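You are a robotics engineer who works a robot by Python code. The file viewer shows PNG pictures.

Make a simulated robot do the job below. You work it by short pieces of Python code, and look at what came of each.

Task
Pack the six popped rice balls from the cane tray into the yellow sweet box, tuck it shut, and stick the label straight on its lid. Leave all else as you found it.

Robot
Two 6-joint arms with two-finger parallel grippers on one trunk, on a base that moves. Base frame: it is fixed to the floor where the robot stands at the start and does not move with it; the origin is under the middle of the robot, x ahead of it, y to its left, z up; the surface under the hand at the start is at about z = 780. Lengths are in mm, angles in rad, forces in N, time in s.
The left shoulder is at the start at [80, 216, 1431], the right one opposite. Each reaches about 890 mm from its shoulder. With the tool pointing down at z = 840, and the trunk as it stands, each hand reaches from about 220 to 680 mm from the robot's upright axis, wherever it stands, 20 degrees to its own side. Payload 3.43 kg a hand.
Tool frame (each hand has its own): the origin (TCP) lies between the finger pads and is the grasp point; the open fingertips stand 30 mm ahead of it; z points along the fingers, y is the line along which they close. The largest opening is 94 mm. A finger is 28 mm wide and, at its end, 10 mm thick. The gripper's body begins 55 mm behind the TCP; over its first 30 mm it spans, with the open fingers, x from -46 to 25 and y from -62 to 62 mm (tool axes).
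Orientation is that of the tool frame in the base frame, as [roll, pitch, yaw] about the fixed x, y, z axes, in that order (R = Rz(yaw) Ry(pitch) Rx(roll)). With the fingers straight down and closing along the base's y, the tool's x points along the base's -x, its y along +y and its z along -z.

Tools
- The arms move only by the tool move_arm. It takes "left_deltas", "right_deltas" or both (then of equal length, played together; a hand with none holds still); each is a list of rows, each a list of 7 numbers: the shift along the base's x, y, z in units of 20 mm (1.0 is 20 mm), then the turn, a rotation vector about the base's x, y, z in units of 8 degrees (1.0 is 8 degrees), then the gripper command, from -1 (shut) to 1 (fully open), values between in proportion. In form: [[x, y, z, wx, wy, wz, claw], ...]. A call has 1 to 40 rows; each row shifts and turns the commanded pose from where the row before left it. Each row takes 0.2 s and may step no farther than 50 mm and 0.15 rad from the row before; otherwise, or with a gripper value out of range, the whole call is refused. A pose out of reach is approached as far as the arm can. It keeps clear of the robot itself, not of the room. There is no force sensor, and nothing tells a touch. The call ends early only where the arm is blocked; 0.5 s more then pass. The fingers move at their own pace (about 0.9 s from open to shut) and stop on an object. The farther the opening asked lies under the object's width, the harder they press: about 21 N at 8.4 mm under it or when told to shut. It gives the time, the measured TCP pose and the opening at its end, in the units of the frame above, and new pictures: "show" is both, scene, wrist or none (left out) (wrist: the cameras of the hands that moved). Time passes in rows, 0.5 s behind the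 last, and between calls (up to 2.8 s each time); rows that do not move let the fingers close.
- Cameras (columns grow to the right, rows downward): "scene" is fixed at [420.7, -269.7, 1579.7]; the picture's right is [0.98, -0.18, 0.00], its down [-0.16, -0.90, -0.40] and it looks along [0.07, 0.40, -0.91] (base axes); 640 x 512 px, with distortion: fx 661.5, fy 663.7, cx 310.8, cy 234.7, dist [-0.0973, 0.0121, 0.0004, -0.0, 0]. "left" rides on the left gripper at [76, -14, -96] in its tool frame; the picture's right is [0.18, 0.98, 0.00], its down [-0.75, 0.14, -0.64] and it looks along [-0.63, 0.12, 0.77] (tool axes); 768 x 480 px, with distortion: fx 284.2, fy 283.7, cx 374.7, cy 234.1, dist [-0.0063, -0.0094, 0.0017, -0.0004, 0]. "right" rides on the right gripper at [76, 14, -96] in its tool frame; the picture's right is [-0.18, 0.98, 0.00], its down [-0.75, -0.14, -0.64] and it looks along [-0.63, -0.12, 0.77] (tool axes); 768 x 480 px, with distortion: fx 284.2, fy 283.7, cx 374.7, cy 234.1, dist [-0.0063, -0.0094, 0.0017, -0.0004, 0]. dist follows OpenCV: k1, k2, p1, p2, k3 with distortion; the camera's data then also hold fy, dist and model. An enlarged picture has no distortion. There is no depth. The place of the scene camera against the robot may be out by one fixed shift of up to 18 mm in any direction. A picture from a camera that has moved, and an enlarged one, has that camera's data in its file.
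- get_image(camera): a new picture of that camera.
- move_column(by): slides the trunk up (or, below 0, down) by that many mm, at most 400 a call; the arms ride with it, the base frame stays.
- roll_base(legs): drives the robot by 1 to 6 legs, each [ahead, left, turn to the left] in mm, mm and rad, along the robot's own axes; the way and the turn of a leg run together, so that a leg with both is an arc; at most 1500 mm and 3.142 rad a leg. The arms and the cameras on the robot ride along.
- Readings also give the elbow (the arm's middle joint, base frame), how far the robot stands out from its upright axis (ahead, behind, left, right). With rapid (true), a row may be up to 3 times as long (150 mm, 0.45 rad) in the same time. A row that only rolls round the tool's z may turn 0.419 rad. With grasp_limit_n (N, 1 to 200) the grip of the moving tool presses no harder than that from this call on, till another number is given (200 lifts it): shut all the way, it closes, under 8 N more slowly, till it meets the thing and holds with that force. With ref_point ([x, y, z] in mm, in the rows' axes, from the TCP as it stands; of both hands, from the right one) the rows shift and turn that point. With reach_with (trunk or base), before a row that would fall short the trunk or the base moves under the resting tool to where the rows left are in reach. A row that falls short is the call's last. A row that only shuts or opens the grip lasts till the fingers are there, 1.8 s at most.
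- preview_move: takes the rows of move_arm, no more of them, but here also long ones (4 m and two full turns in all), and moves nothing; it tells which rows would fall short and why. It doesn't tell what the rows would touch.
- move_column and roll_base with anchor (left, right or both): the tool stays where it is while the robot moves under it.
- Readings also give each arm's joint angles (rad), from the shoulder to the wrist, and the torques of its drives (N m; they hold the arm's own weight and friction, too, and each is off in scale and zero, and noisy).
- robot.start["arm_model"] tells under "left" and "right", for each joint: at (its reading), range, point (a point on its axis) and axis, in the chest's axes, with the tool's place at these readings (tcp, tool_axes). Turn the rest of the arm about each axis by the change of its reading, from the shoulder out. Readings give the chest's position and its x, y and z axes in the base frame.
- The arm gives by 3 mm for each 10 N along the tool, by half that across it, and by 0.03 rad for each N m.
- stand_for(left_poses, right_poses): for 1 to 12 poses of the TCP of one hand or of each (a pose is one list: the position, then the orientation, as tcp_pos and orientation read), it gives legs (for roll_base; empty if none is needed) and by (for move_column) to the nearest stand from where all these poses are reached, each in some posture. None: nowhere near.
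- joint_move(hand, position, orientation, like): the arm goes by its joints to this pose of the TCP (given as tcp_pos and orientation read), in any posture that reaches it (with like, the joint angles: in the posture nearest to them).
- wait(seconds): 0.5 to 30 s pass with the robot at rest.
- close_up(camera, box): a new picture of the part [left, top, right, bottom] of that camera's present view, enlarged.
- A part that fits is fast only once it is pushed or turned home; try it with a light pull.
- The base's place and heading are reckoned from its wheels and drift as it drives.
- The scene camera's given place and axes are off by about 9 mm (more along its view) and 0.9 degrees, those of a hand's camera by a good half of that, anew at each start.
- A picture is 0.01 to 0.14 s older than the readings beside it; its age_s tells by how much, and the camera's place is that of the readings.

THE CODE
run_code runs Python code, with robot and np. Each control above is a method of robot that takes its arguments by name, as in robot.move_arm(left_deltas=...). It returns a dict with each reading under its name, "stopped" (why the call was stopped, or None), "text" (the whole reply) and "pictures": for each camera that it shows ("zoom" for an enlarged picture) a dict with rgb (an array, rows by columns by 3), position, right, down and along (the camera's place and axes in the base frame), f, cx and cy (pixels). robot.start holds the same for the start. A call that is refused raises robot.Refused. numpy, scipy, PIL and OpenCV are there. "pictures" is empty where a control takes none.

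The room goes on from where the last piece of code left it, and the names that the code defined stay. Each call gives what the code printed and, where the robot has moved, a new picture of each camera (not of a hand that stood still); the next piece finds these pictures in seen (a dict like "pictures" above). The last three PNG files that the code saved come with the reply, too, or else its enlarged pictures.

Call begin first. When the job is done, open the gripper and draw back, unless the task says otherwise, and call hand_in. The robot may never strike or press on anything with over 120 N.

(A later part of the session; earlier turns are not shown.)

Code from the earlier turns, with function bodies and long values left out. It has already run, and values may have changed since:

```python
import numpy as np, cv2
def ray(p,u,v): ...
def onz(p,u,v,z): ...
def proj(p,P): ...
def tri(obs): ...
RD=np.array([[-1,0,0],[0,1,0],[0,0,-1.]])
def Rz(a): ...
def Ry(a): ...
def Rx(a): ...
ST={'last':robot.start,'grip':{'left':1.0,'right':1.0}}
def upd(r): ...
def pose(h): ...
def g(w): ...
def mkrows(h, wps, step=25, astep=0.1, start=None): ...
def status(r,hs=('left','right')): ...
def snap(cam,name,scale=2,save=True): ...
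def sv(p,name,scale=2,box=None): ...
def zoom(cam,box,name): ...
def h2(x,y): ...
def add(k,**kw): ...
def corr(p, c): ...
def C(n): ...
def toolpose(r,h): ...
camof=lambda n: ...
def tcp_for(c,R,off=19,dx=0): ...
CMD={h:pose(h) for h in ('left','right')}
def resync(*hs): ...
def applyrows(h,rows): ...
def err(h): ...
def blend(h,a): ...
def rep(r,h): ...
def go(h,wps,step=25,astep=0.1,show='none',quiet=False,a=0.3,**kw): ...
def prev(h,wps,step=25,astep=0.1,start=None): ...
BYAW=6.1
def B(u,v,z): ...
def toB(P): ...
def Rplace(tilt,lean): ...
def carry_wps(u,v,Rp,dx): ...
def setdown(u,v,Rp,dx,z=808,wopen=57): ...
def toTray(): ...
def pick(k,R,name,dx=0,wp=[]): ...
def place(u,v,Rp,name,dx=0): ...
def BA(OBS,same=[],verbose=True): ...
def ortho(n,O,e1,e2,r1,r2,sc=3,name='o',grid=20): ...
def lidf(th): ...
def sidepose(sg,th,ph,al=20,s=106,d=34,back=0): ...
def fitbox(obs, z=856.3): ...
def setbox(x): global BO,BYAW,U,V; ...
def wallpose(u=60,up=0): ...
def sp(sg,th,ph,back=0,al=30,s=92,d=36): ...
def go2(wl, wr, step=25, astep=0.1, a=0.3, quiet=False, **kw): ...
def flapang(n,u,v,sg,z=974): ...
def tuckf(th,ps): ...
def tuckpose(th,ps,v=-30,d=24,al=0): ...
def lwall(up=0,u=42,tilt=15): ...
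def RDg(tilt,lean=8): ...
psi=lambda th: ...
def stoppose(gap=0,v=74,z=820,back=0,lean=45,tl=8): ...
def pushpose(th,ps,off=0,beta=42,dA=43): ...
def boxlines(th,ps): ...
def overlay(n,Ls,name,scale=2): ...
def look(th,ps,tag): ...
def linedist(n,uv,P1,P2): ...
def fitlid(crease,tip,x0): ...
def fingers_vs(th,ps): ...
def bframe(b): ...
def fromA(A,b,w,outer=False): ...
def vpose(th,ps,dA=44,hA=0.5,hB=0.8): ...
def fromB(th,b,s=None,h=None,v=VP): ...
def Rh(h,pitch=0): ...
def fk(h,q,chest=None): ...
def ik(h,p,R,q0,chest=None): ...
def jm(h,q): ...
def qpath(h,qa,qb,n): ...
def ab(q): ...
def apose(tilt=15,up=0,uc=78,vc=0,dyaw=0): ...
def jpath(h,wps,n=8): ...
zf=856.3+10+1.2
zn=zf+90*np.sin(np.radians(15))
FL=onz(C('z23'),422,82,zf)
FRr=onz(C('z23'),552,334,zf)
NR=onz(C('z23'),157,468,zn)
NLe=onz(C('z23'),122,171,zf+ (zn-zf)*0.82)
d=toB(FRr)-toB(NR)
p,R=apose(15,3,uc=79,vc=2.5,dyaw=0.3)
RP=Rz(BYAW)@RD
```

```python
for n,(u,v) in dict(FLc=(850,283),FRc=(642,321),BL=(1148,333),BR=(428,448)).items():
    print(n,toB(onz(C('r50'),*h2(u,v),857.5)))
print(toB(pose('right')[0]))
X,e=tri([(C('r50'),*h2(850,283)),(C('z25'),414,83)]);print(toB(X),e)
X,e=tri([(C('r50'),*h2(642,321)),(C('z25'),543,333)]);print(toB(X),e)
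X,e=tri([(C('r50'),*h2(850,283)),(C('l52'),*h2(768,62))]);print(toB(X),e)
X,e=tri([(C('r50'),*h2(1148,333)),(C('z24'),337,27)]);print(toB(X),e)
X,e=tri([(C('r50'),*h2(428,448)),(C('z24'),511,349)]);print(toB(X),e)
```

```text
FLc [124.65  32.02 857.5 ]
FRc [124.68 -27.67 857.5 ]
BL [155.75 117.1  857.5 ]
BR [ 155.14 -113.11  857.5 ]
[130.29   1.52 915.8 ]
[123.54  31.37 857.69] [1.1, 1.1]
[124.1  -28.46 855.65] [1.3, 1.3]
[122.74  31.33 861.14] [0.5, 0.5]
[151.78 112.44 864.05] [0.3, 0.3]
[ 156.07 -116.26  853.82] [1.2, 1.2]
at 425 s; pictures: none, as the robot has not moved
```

```python
p,R=apose(15,1.2,uc=79,vc=2.0,dyaw=0.3)
go('left',[(p,R,-1)],step=5,a=0.0)
go('right',[(B(131,1.5,897),RP,g(26))],step=6,a=0.3)
for z in (892,890,888.5):
    go('right',[(B(131,1.5,z),RP,g(26),2)],step=6,a=0.0)
snap('right','r51',2); snap('left','l53',2)
```

```text
left [446.4  -2.  883.8] err [-0.3  -2.27  0.11] [ 0.19  0.08 -0.06] w 0.0 T [-0.33, 5.9, -0.48, 6.47, -0.23, 1.32, -0.03]
right [556.7  -4.1 897.6] err [ 1.2  -1.15  0.6 ] [-0.27 -0.01 -0.06] w 26.1 T [-0.26, 17.71, 0.16, 6.35, -0.11, -0.03, 0.09]
right [555.4  -2.5 891.7] err [-0.1   0.45 -0.3 ] [-0.27 -0.01 -0.06] w 26.1 T [-0.32, 17.84, 0.07, 6.48, -0.13, -0.05, 0.18]
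right [553.9  -2.9 888.3] err [-1.6   0.05 -1.7 ] [-0.27 -0.01 -0.06] w 26.1 T [-0.21, 18.26, 0.14, 5.67, -0.1, 0.19, 0.12]
right [554.4  -2.7 888.1] err [-1.1   0.25 -0.4 ] [-0.3   0.1  -0.06] w 26.0 T [-0.16, 17.63, 0.35, 5.14, -0.02, 0.22, 0.07]
at 429 s; pictures: scene, right, r51.png, l53.png
```

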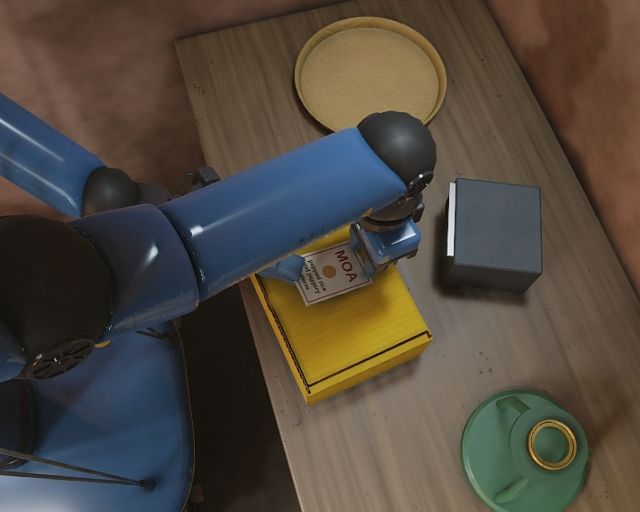

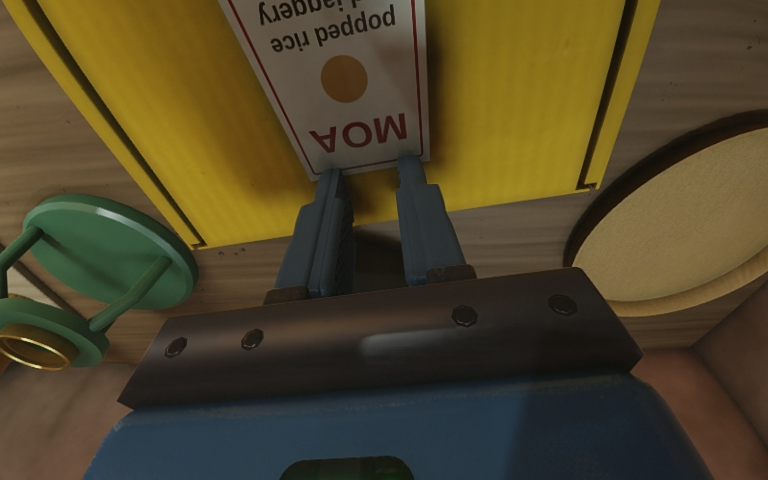

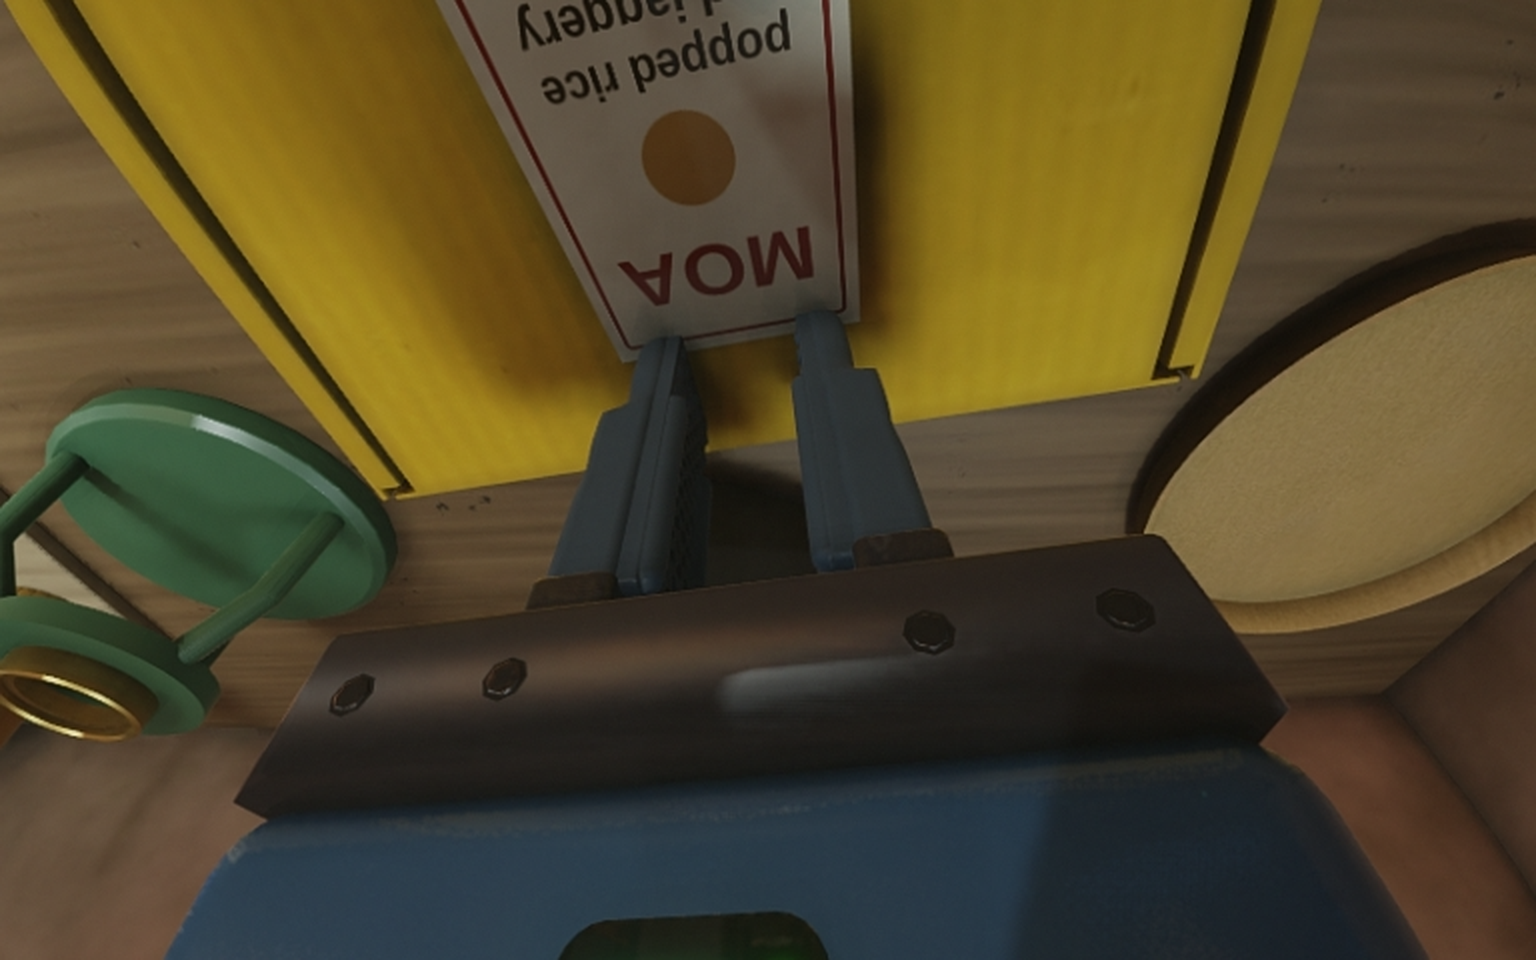

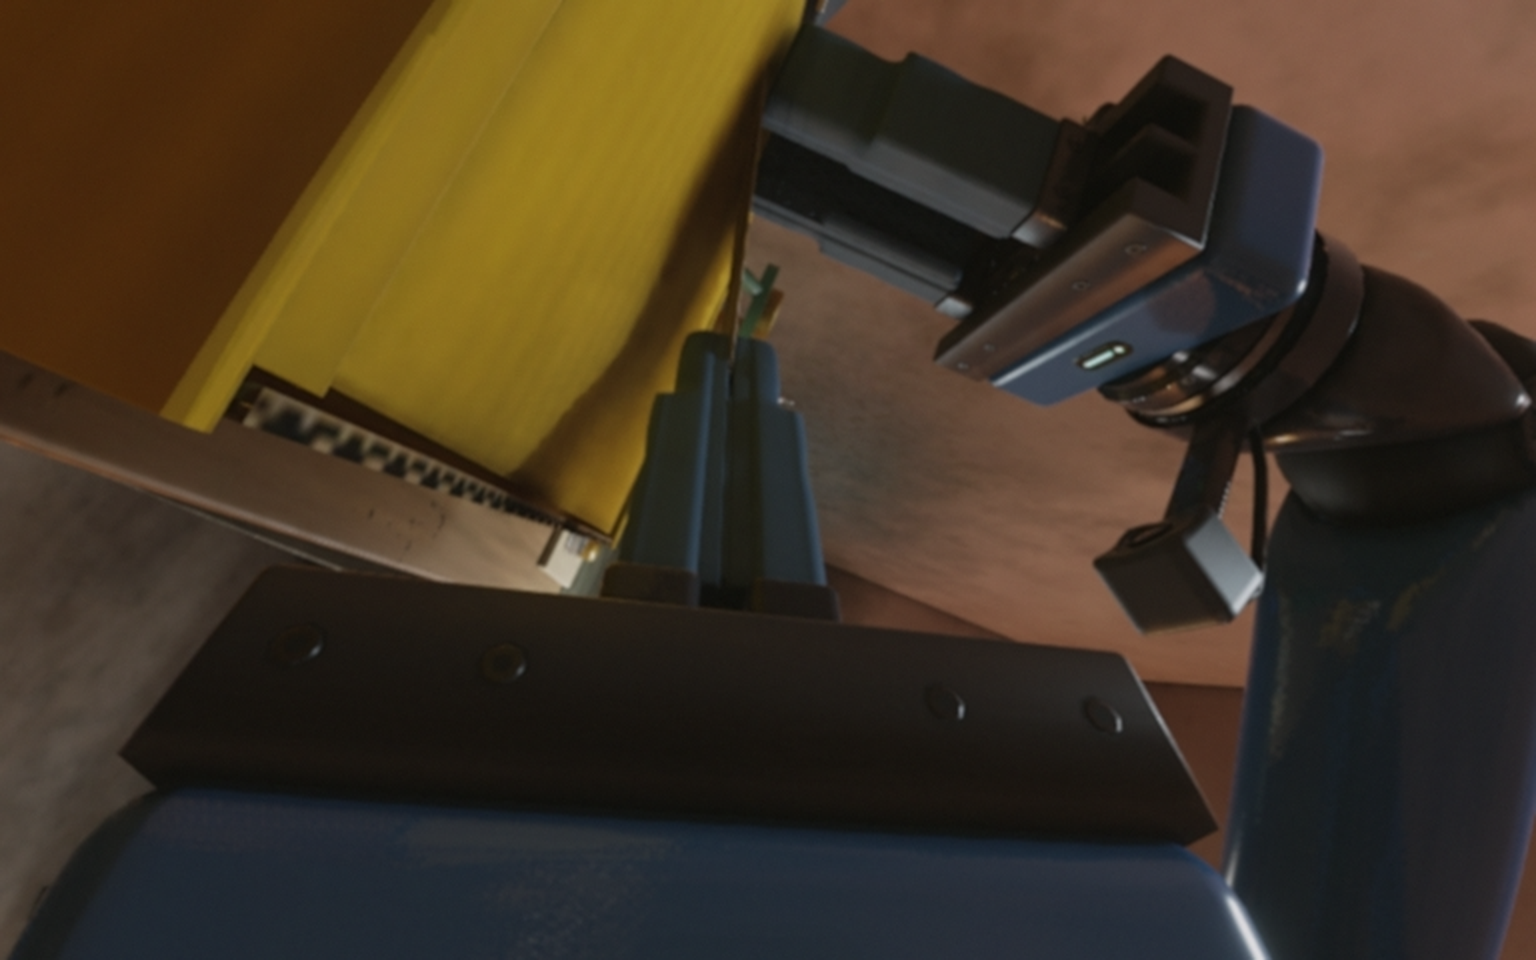

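```python
go('right',[(B(131,1.5,887.3),RP,g(26),2)],step=6,a=0.0)
pL,RL=CMD['left'][0].copy(),CMD['left'][1].copy()
go('left',[(pL,RL,g(5),4)],a=0.0)
snap('left','l54',2)
go('left',[(pL-10*RL[:,2],RL,g(5),4)],a=0.0)
snap('right','r52',2); zoom('scene',[280,225,390,313],'z26')
```

```text
right [554.4  -2.7 887.9] err [-1.1   0.25  0.6 ] [-0.27 -0.01 -0.06] w 26.0 T [-1.07, 16.39, -0.16, 4.34, 0.1, 0.15, 0.17]
left [446.3  -2.1 883.5] err [-0.4  -2.37 -0.19] [ 0.14  0.23 -0.08] w 4.1 T [-0.42, 5.38, -0.45, 6.62, -0.25, 1.4, -0.03]
left [436.7   3.3 886.4] err [-1.28 -1.44  0.73] [ 0.14  0.23 -0.08] w 4.1 T [-0.61, 4.57, -0.58, 6.93, -0.21, 1.42, -0.07]
at 432 s; pictures: scene, left, l54.png, r52.png, z26.png
```

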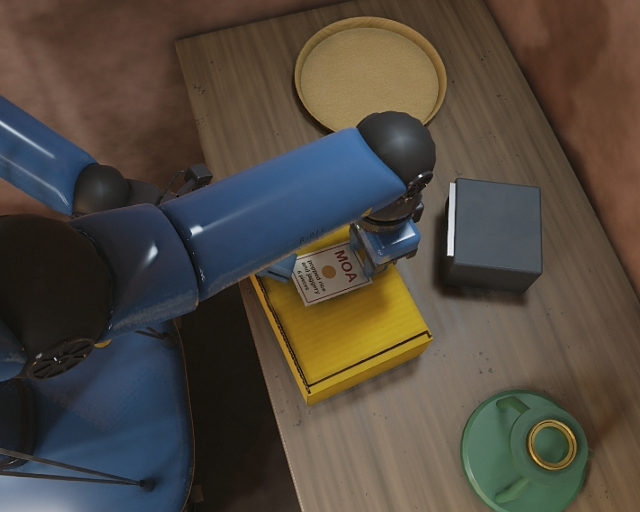

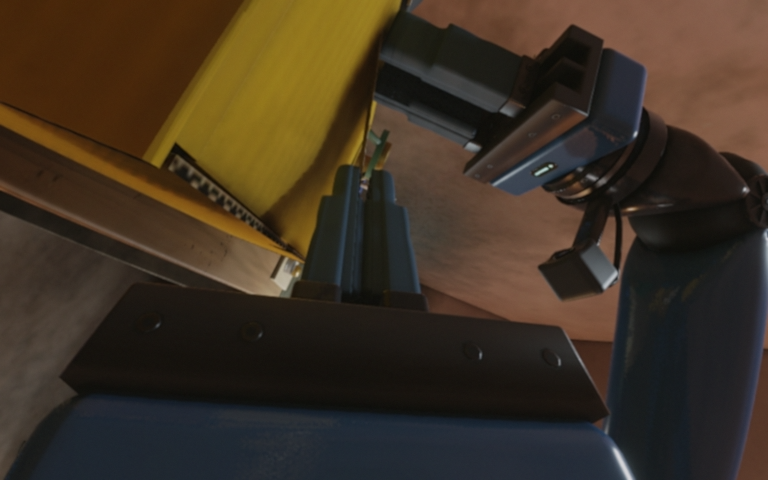

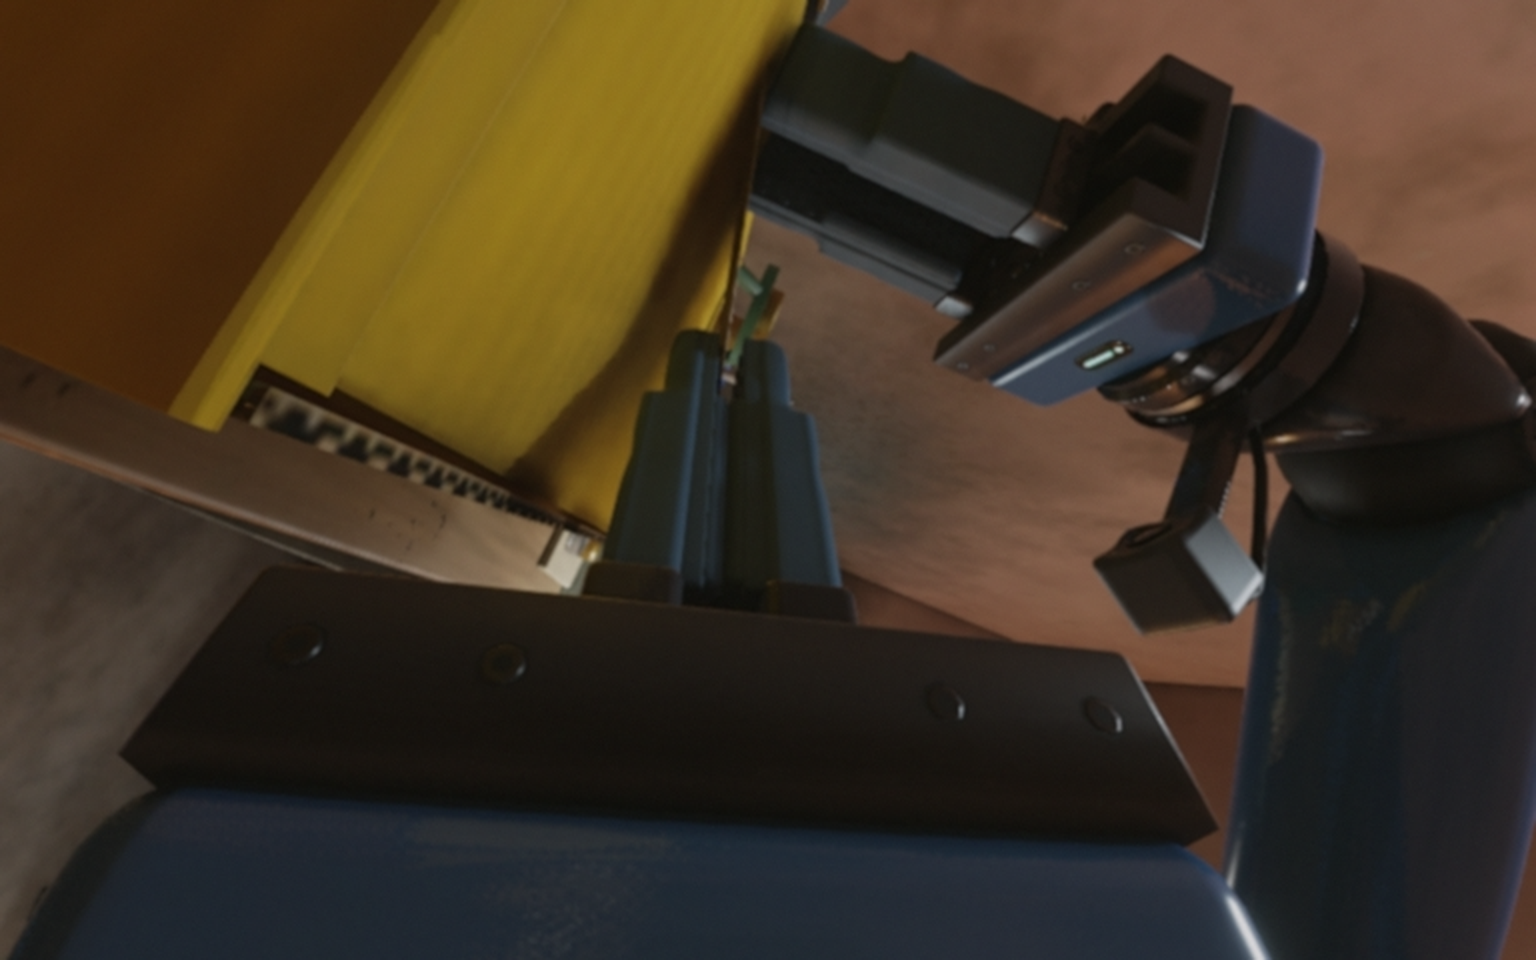

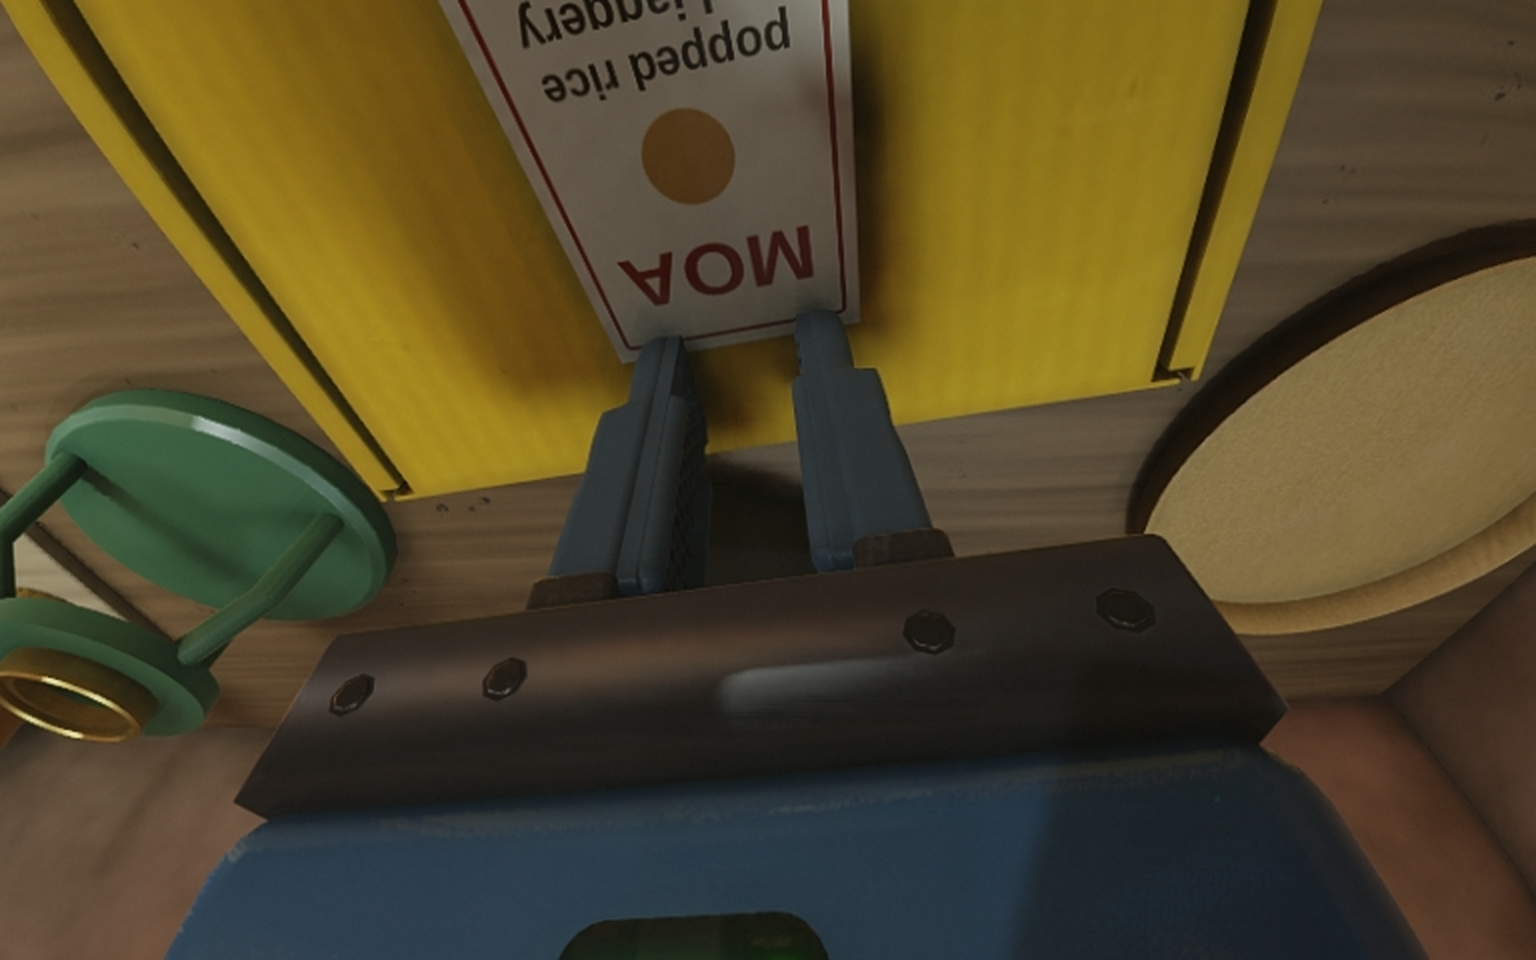

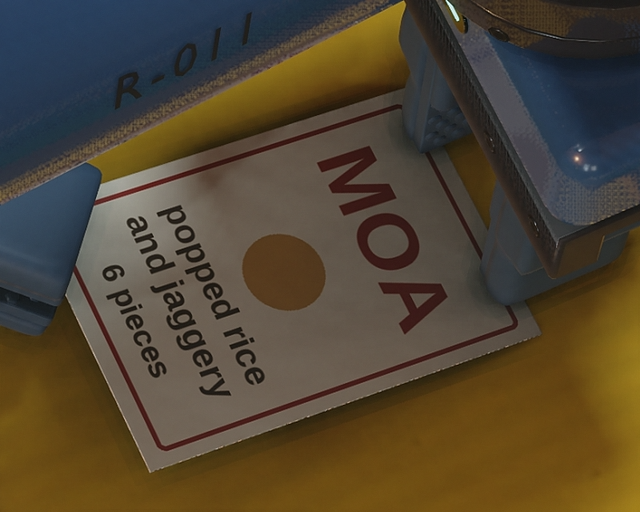

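```python
go('left',[(pL-32*RL[:,2],RL,g(5),8)],a=0.0)
snap('left','l55',2)
snap('right','r53',2); zoom('scene',[280,225,390,313],'z27')
```

```text
left [417.9  13.9 889. ] err [-0.89 -0.68 -1.03] [ 0.14  0.23 -0.08] w 4.0 T [-0.59, 4.04, -0.64, 6.1, -0.19, 1.44, -0.07]
at 434 s; pictures: scene, left, l55.png, r53.png, z27.png
```

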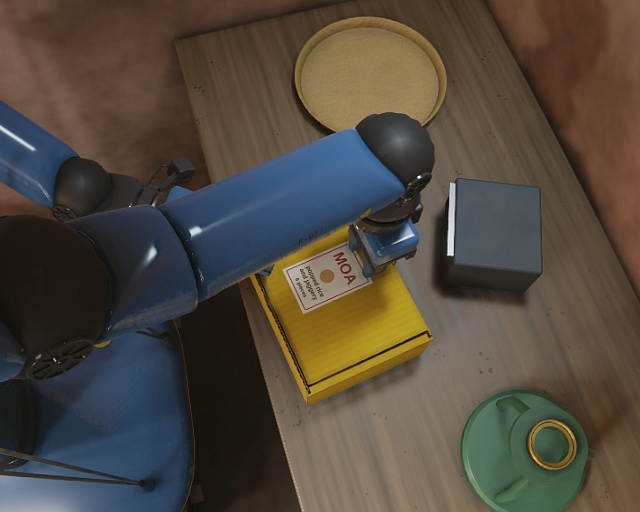

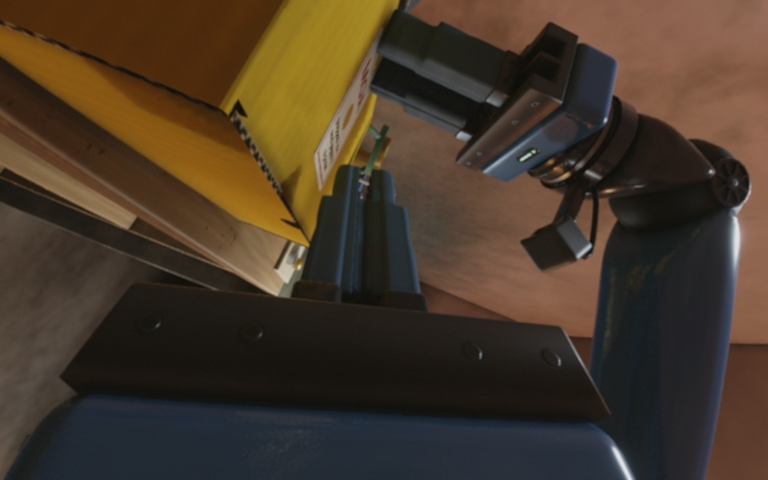

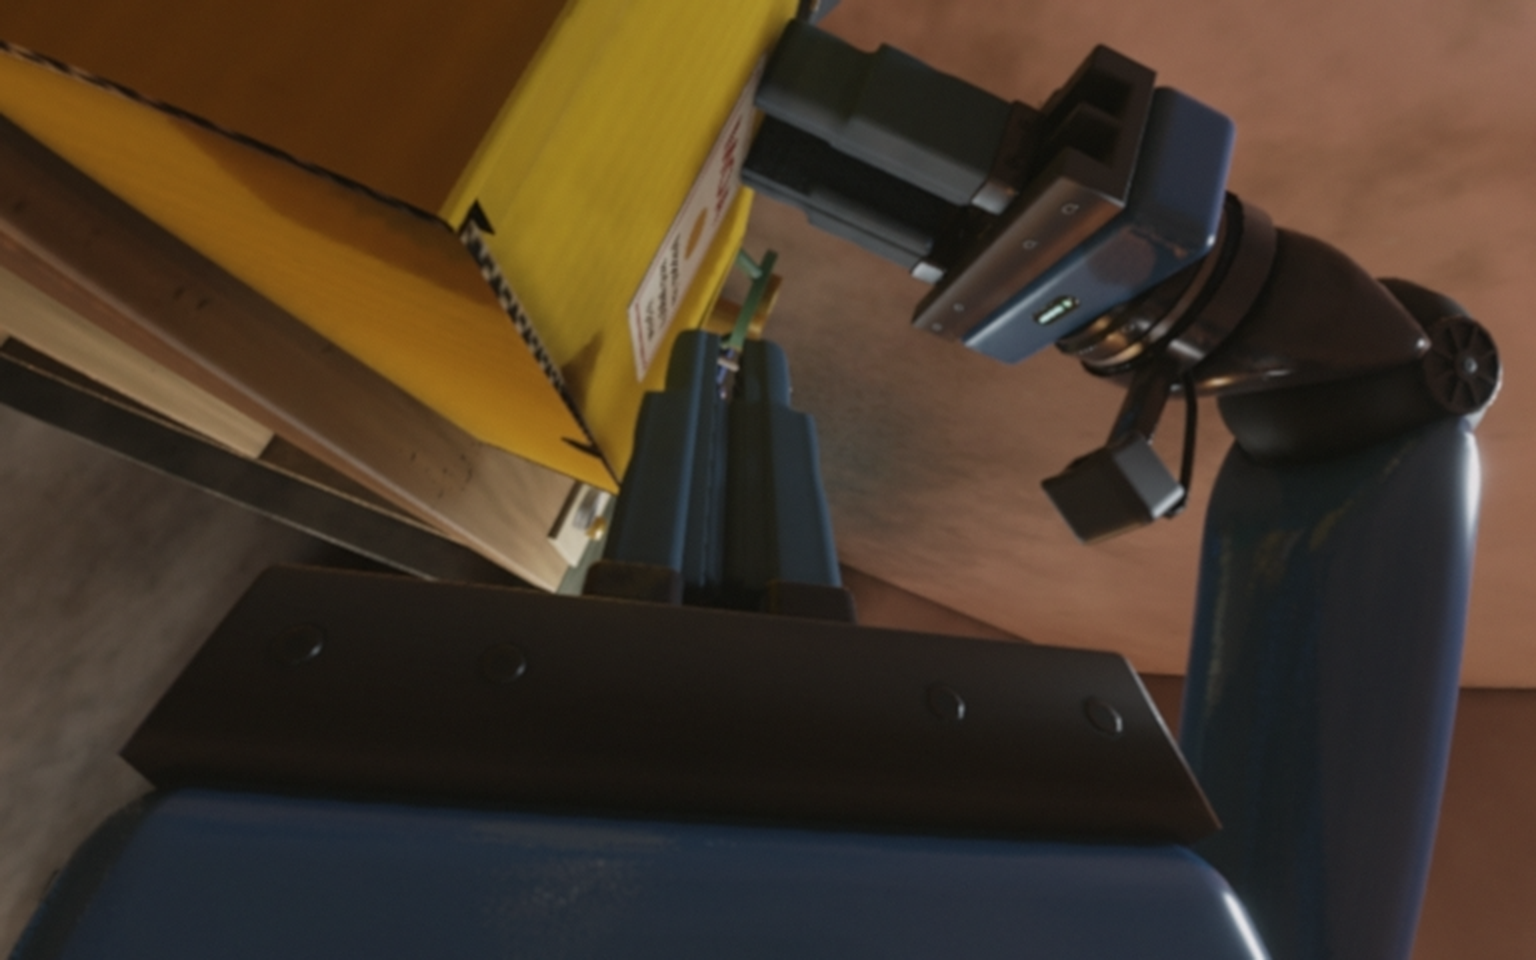

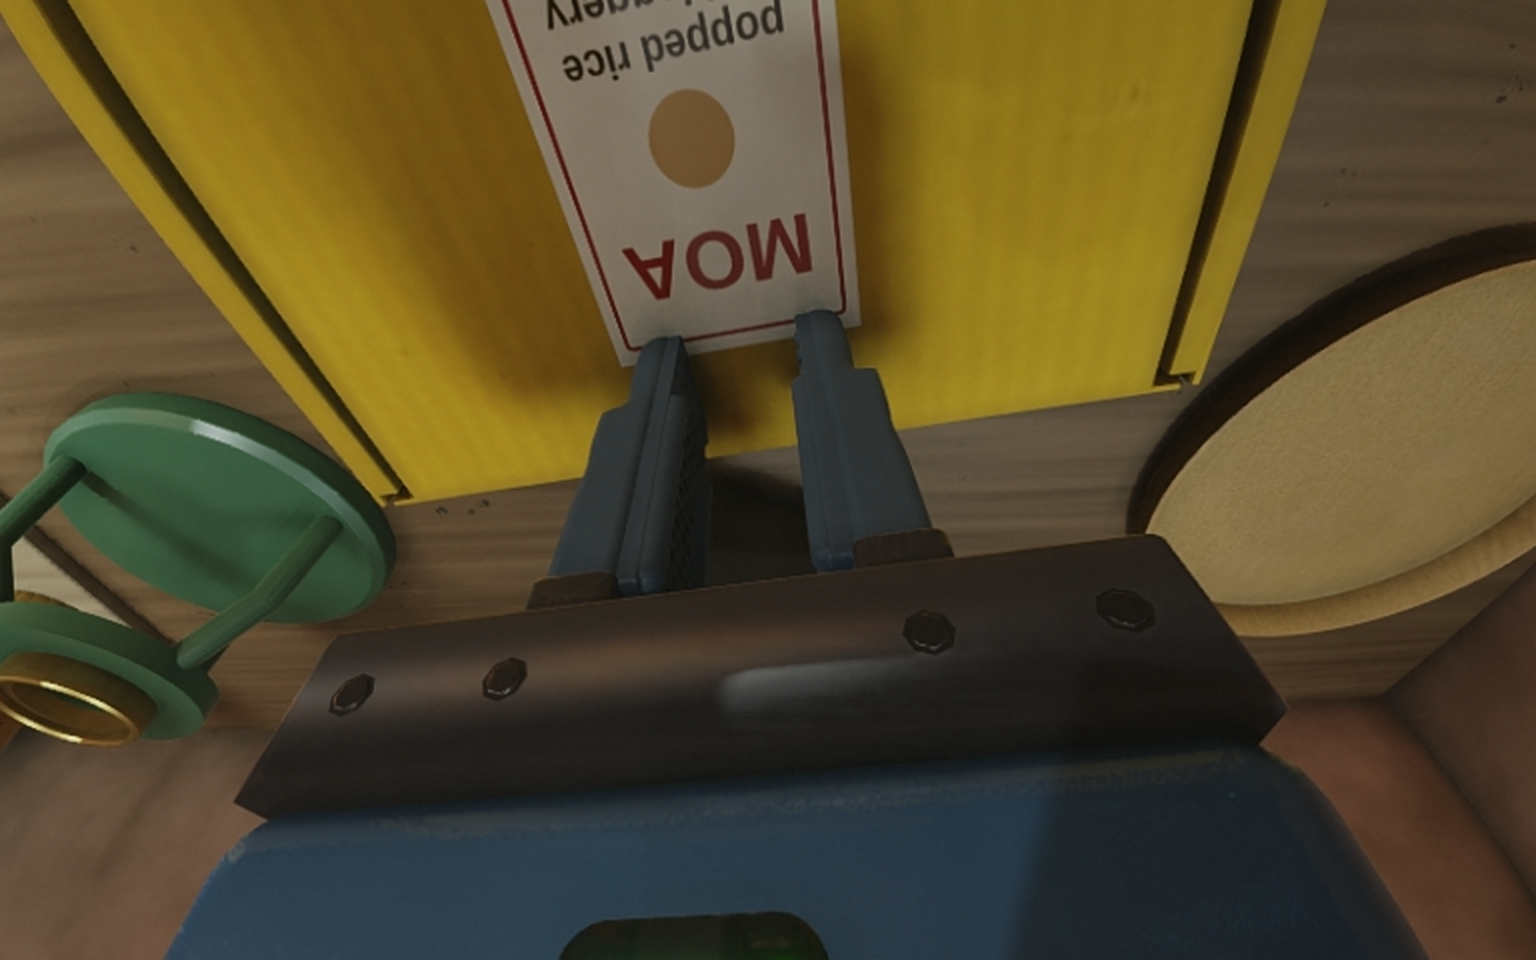

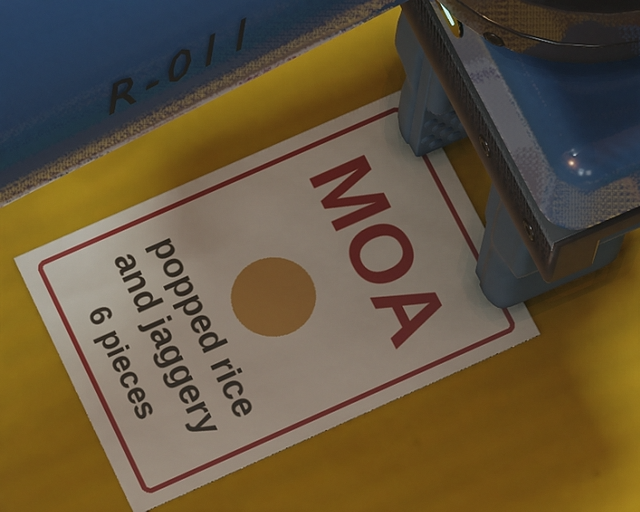

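```python
a=toB(onz(C('z27'),14,258,856.5)); b=toB(onz(C('z27'),540,335,856.5)); c=toB(onz(C('z27'),140,513,856.5))
print(a,b,c, np.degrees(np.arctan2((b-c)[1],(b-c)[0])), np.degrees(np.arctan2(-(a-c)[0],(a-c)[1])))
prev('left',[(pL-110*RL[:,2]+np.array([-10,30,0]),RL,g(5))])
go('left',[(pL-110*RL[:,2]+np.array([-10,30,0]),RL,g(5))],step=12,a=0.0)
go('right',[(B(131,1.5,885.0),RP,g(26),3)],step=6,a=0.0)
go('right',[(B(131,1.5,884.0),RP,g(26),3)],step=6,a=0.0)
snap('left','l56',2)
```

```text
[ 31.58  29.77 856.5 ] [121.85 -29.3  856.5 ] [ 32.77 -29.92 856.5 ] 0.3997192870416249 1.1391704039320378
every row is in reach
left [340.1  76.9 904.5] err [-0.66 -2.56 -0.99] [ 0.24  0.18 -0.08] w 4.0 T [0.0, -1.26, -0.57, 5.96, -0.27, 1.45, -0.03]
right [555.2  -2.3 887.2] err [-0.3   0.65  2.2 ] [-0.2  -0.05 -0.06] w 26.3 T [-0.75, 15.54, 0.32, 3.94, 0.05, 0.61, 0.13]
right [555.2  -2.3 887.2] err [-0.3   0.65  3.2 ] [-0.2  -0.05 -0.06] w 26.3 T [-0.91, 15.41, 0.09, 4.17, 0.05, 0.48, 0.12]
at 438 s; pictures: scene, left, l56.png
```

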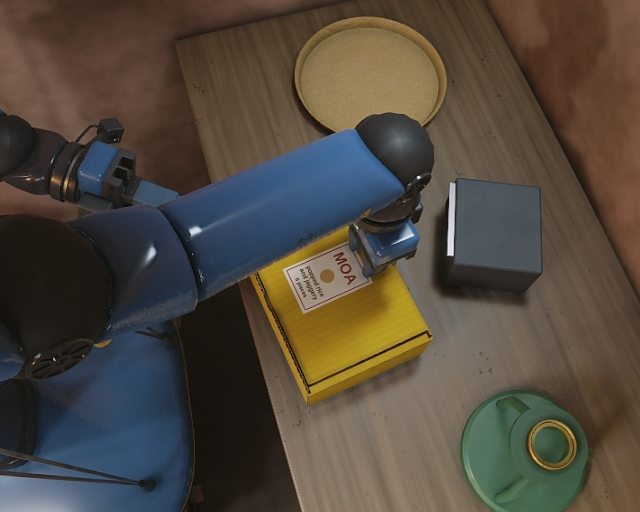

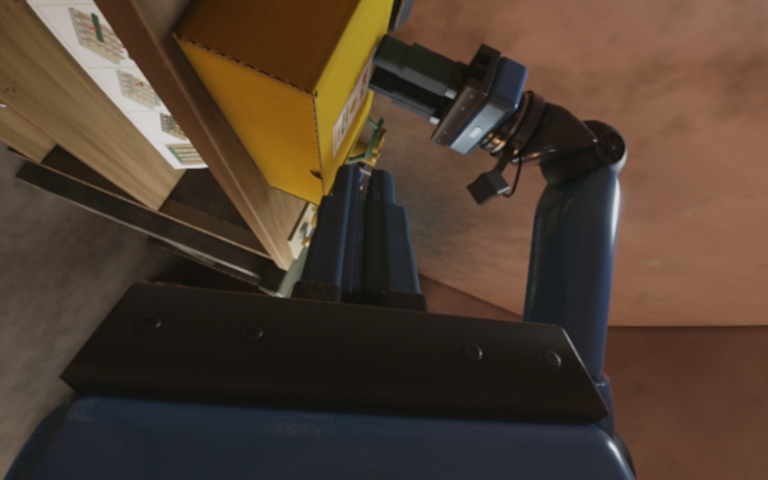

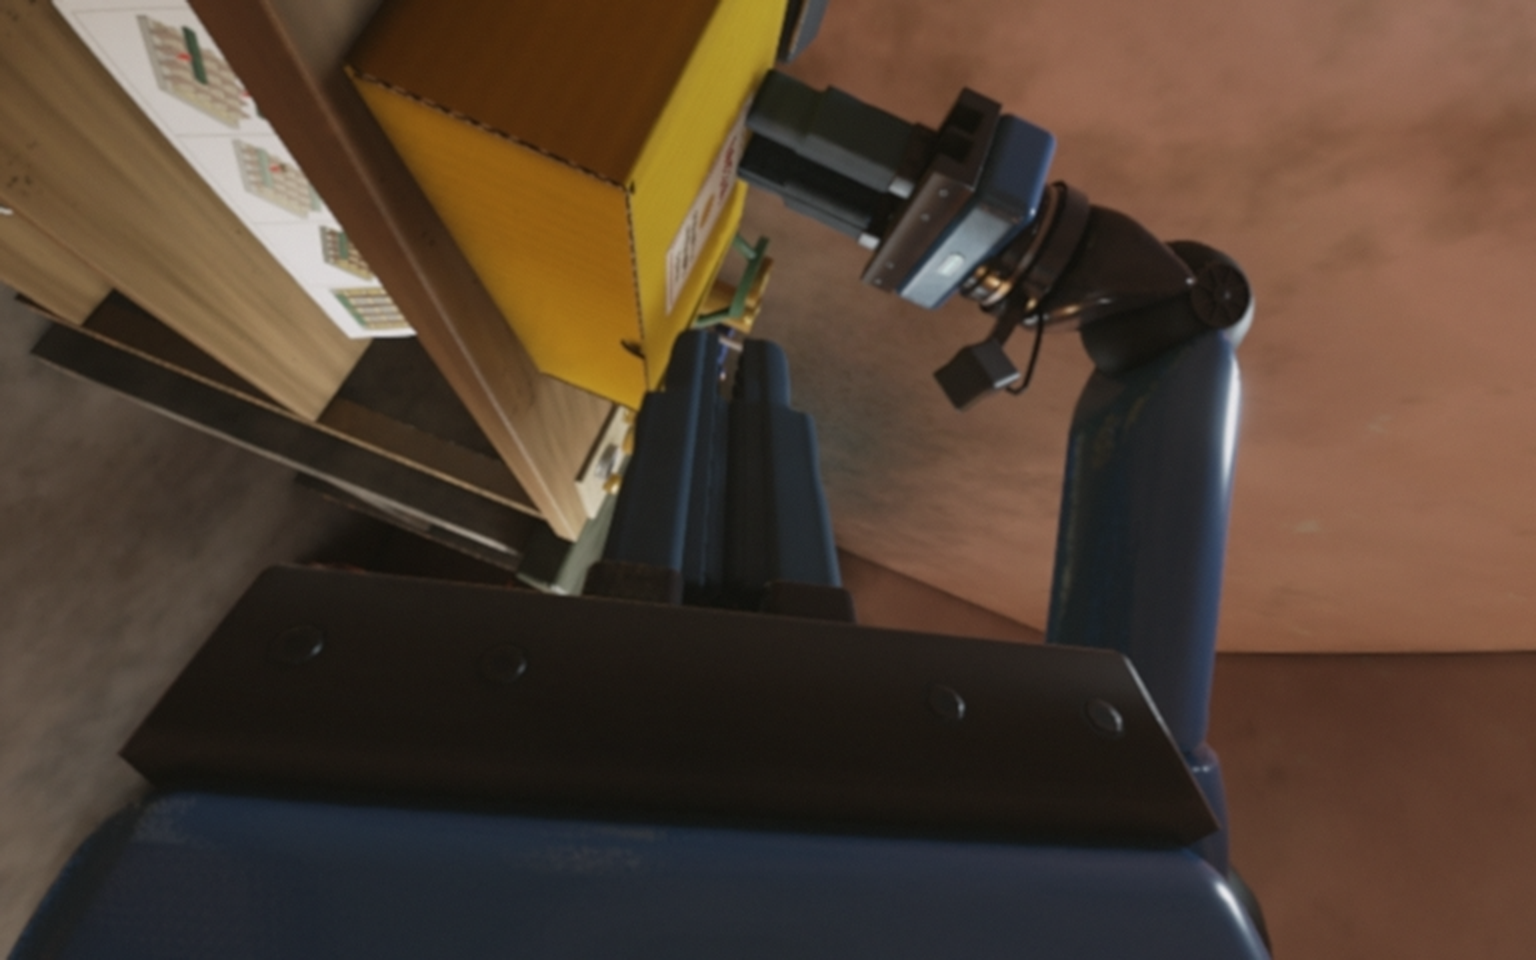

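```python
def TQ(r,h='right'):
    return np.array(r[h+'_torques']) if h+'_torques' in r else None
go('right',[(B(131,1.5,897),RP,g(26),2)],step=6,a=0.0)
r=go('right',[(B(77,1,897),RP,g(0),5)],step=12,a=0.3)
print([k for k in r.keys()])
for z in (890,887,885,883.5):
    go('right',[(B(77,1,z),RP,g(0),3)],step=6,a=0.0)
snap('left','l57',2); snap('right','r54',2)
```

```text
right [554.8  -1.7 897.1] err [-0.7   1.25  0.1 ] [-0.27 -0.01 -0.06] w 26.1 T [-0.16, 18.88, 0.26, 5.82, -0.11, 0.1, 0.11]
right [502.7 -16.  896.6] err [-0.47  0.3  -0.4 ] [ 0.09 -0.21  0.06] w 0.0 T [-0.13, 15.41, 0.23, 6.24, -0.1, 0.01, 0.08]
['stopped', 'text', 'clock', 'left_tcp_pos', 'left_orientation', 'left_gripper_width', 'left_joint angles', 'left_joint torques', 'left_elbow', 'right_tcp_pos', 'right_orientation', 'right_gripper_width', 'right_joint angles', 'right_joint torques', 'right_elbow', "right joints allow a turn about the tool's z of", 'trunk travel left (down, up)', 'robot x, y, heading', 'stands out', 'chest position', 'chest axes', 'pictures']
right [502.  -16.7 890.1] err [-1.17 -0.4   0.1 ] [ 0.03  0.01 -0.06] w 0.0 T [-0.71, 15.55, 0.32, 6.16, -0.11, 0.16, 0.17]
right [503.7 -16.1 887.4] err [0.53 0.2  0.4 ] [ 0.19 -0.13 -0.  ] w 0.0 T [-0.18, 15.19, 0.21, 6.47, -0.14, 0.08, 0.11]
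right [501.8 -15.3 886.3] err [-1.37  1.    1.3 ] [ 0.21 -0.24 -0.  ] w 0.0 T [0.65, 12.33, 0.24, 5.02, -0.44, 0.17, 0.1]
right [501.8 -15.3 886.2] err [-1.37  1.    2.7 ] [ 0.07 -0.16 -0.06] w 0.0 T [-0.81, 12.77, 0.14, 4.31, 0.02, 0.62, 0.18]
at 444 s; pictures: scene, right, l57.png, r54.png
```

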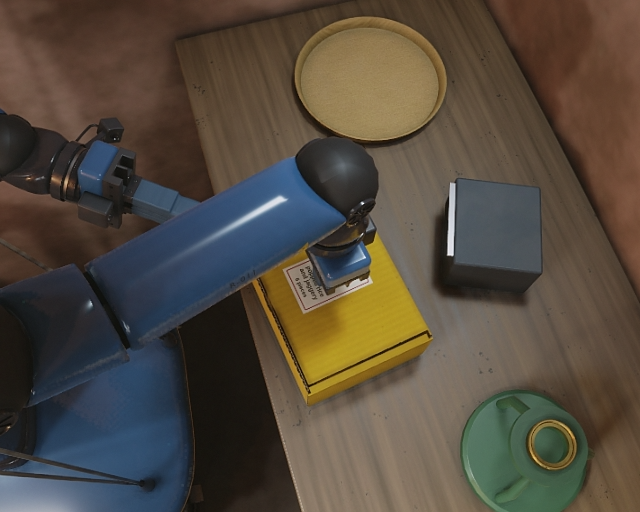

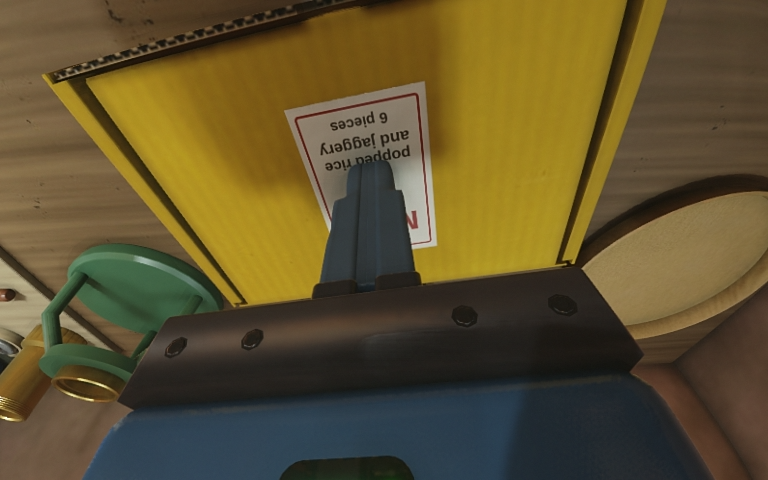

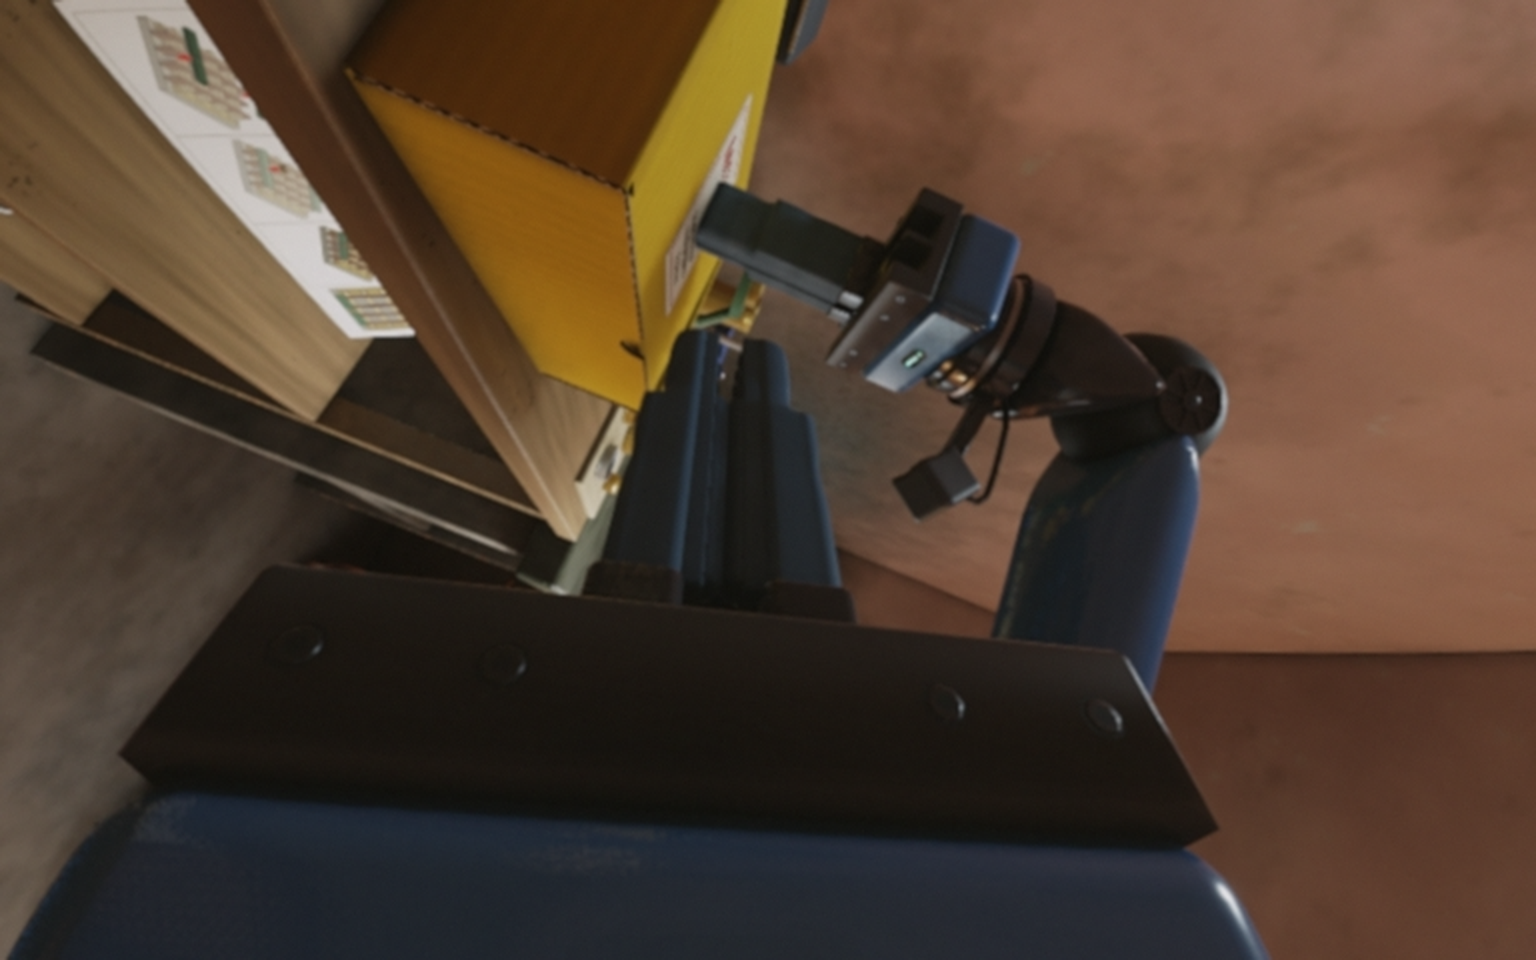

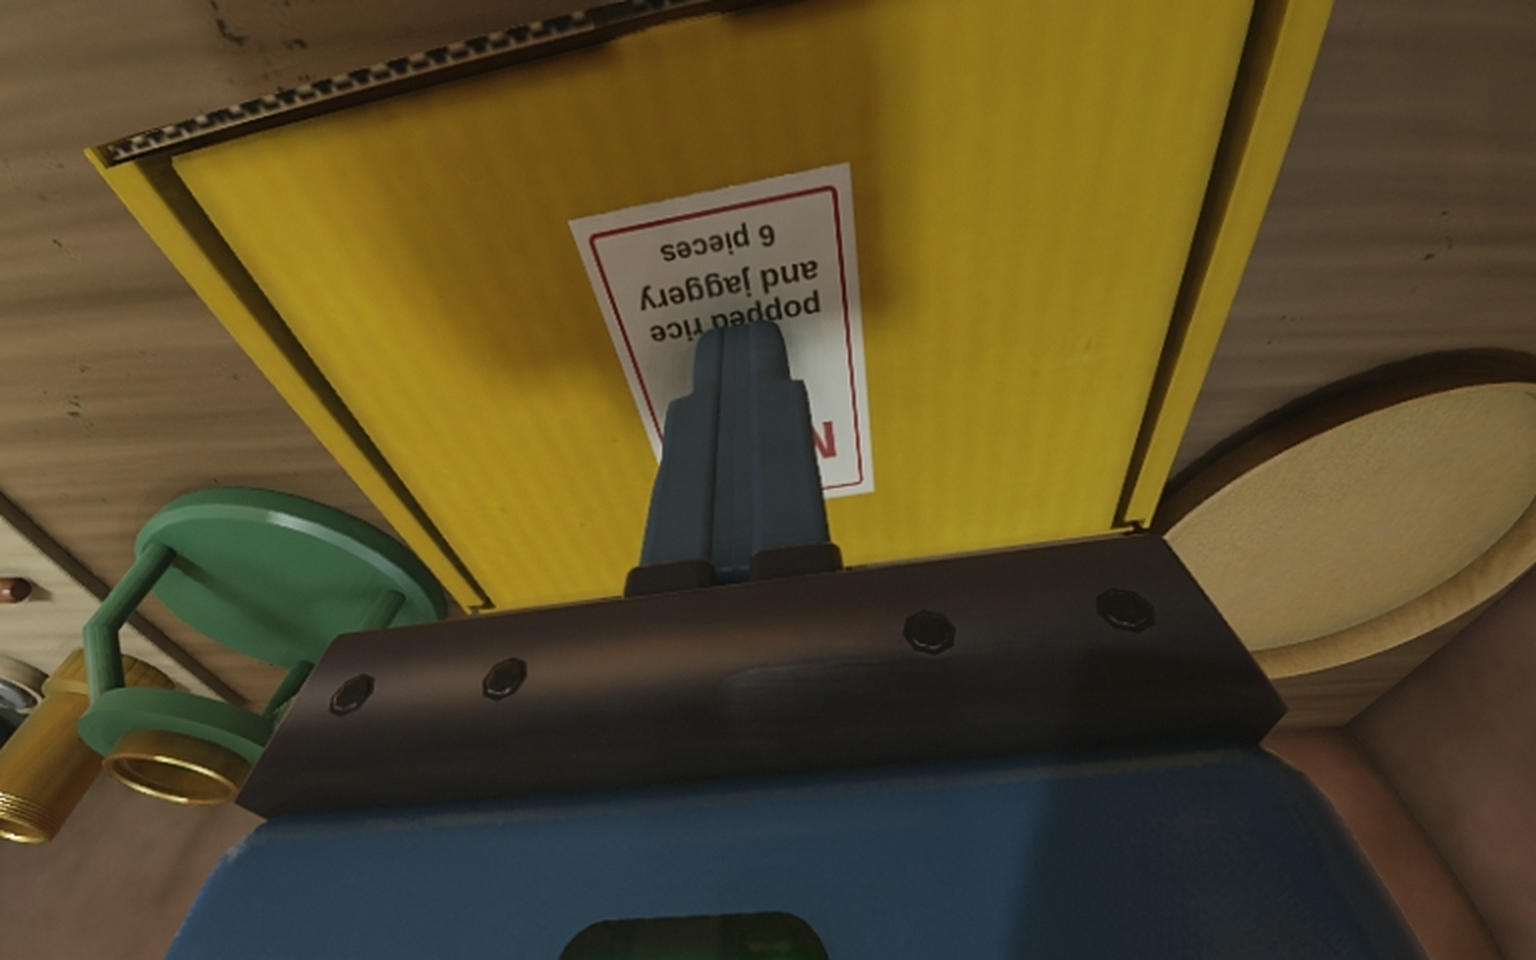

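```python
go('right',[(B(77,1,882.3),RP,g(0),4)],step=6,a=0.0)
def press(u,v,w,zp):
    p0=CMD['right'][0].copy(); p0[2]=896
    go('right',[(p0,RP,ST['grip']['right'],2),(B(u,v,896),RP,g(w),4)],step=12,a=0.3,quiet=True)
    go('right',[(B(u,v,889),RP,g(w),2),(B(u,v,zp),RP,g(w),3),(B(u,v,zp),RP,g(w),3)],step=6,a=0.0)
press(48,1,0,882.5)
snap('right','r55',2)
press(48,1,36,882.0)
snap('right','r56',2); snap('left','l58',2)
```

```text
right [501.7 -15.3 886.2] err [-1.47  1.    3.9 ] [ 0.18 -0.37 -0.  ] w 0.0 T [0.13, 12.05, 0.28, 4.56, -0.32, 0.16, 0.08]
right [475.3 -22.4 885.6] err [0.29 0.81 3.1 ] [ 0.02 -0.47 -0.12] w 0.0 T [-0.85, 11.2, 0.23, 4.59, 0.28, 0.23, 0.11]
right [473.5 -24.4 886.5] err [-1.51 -1.19  4.5 ] [ 0.01 -0.41 -0.12] w 36.0 T [-0.46, 12.21, 0.35, 4.51, 0.02, 0.62, 0.14]
at 451 s; pictures: scene, right, r55.png, r56.png, l58.png
```

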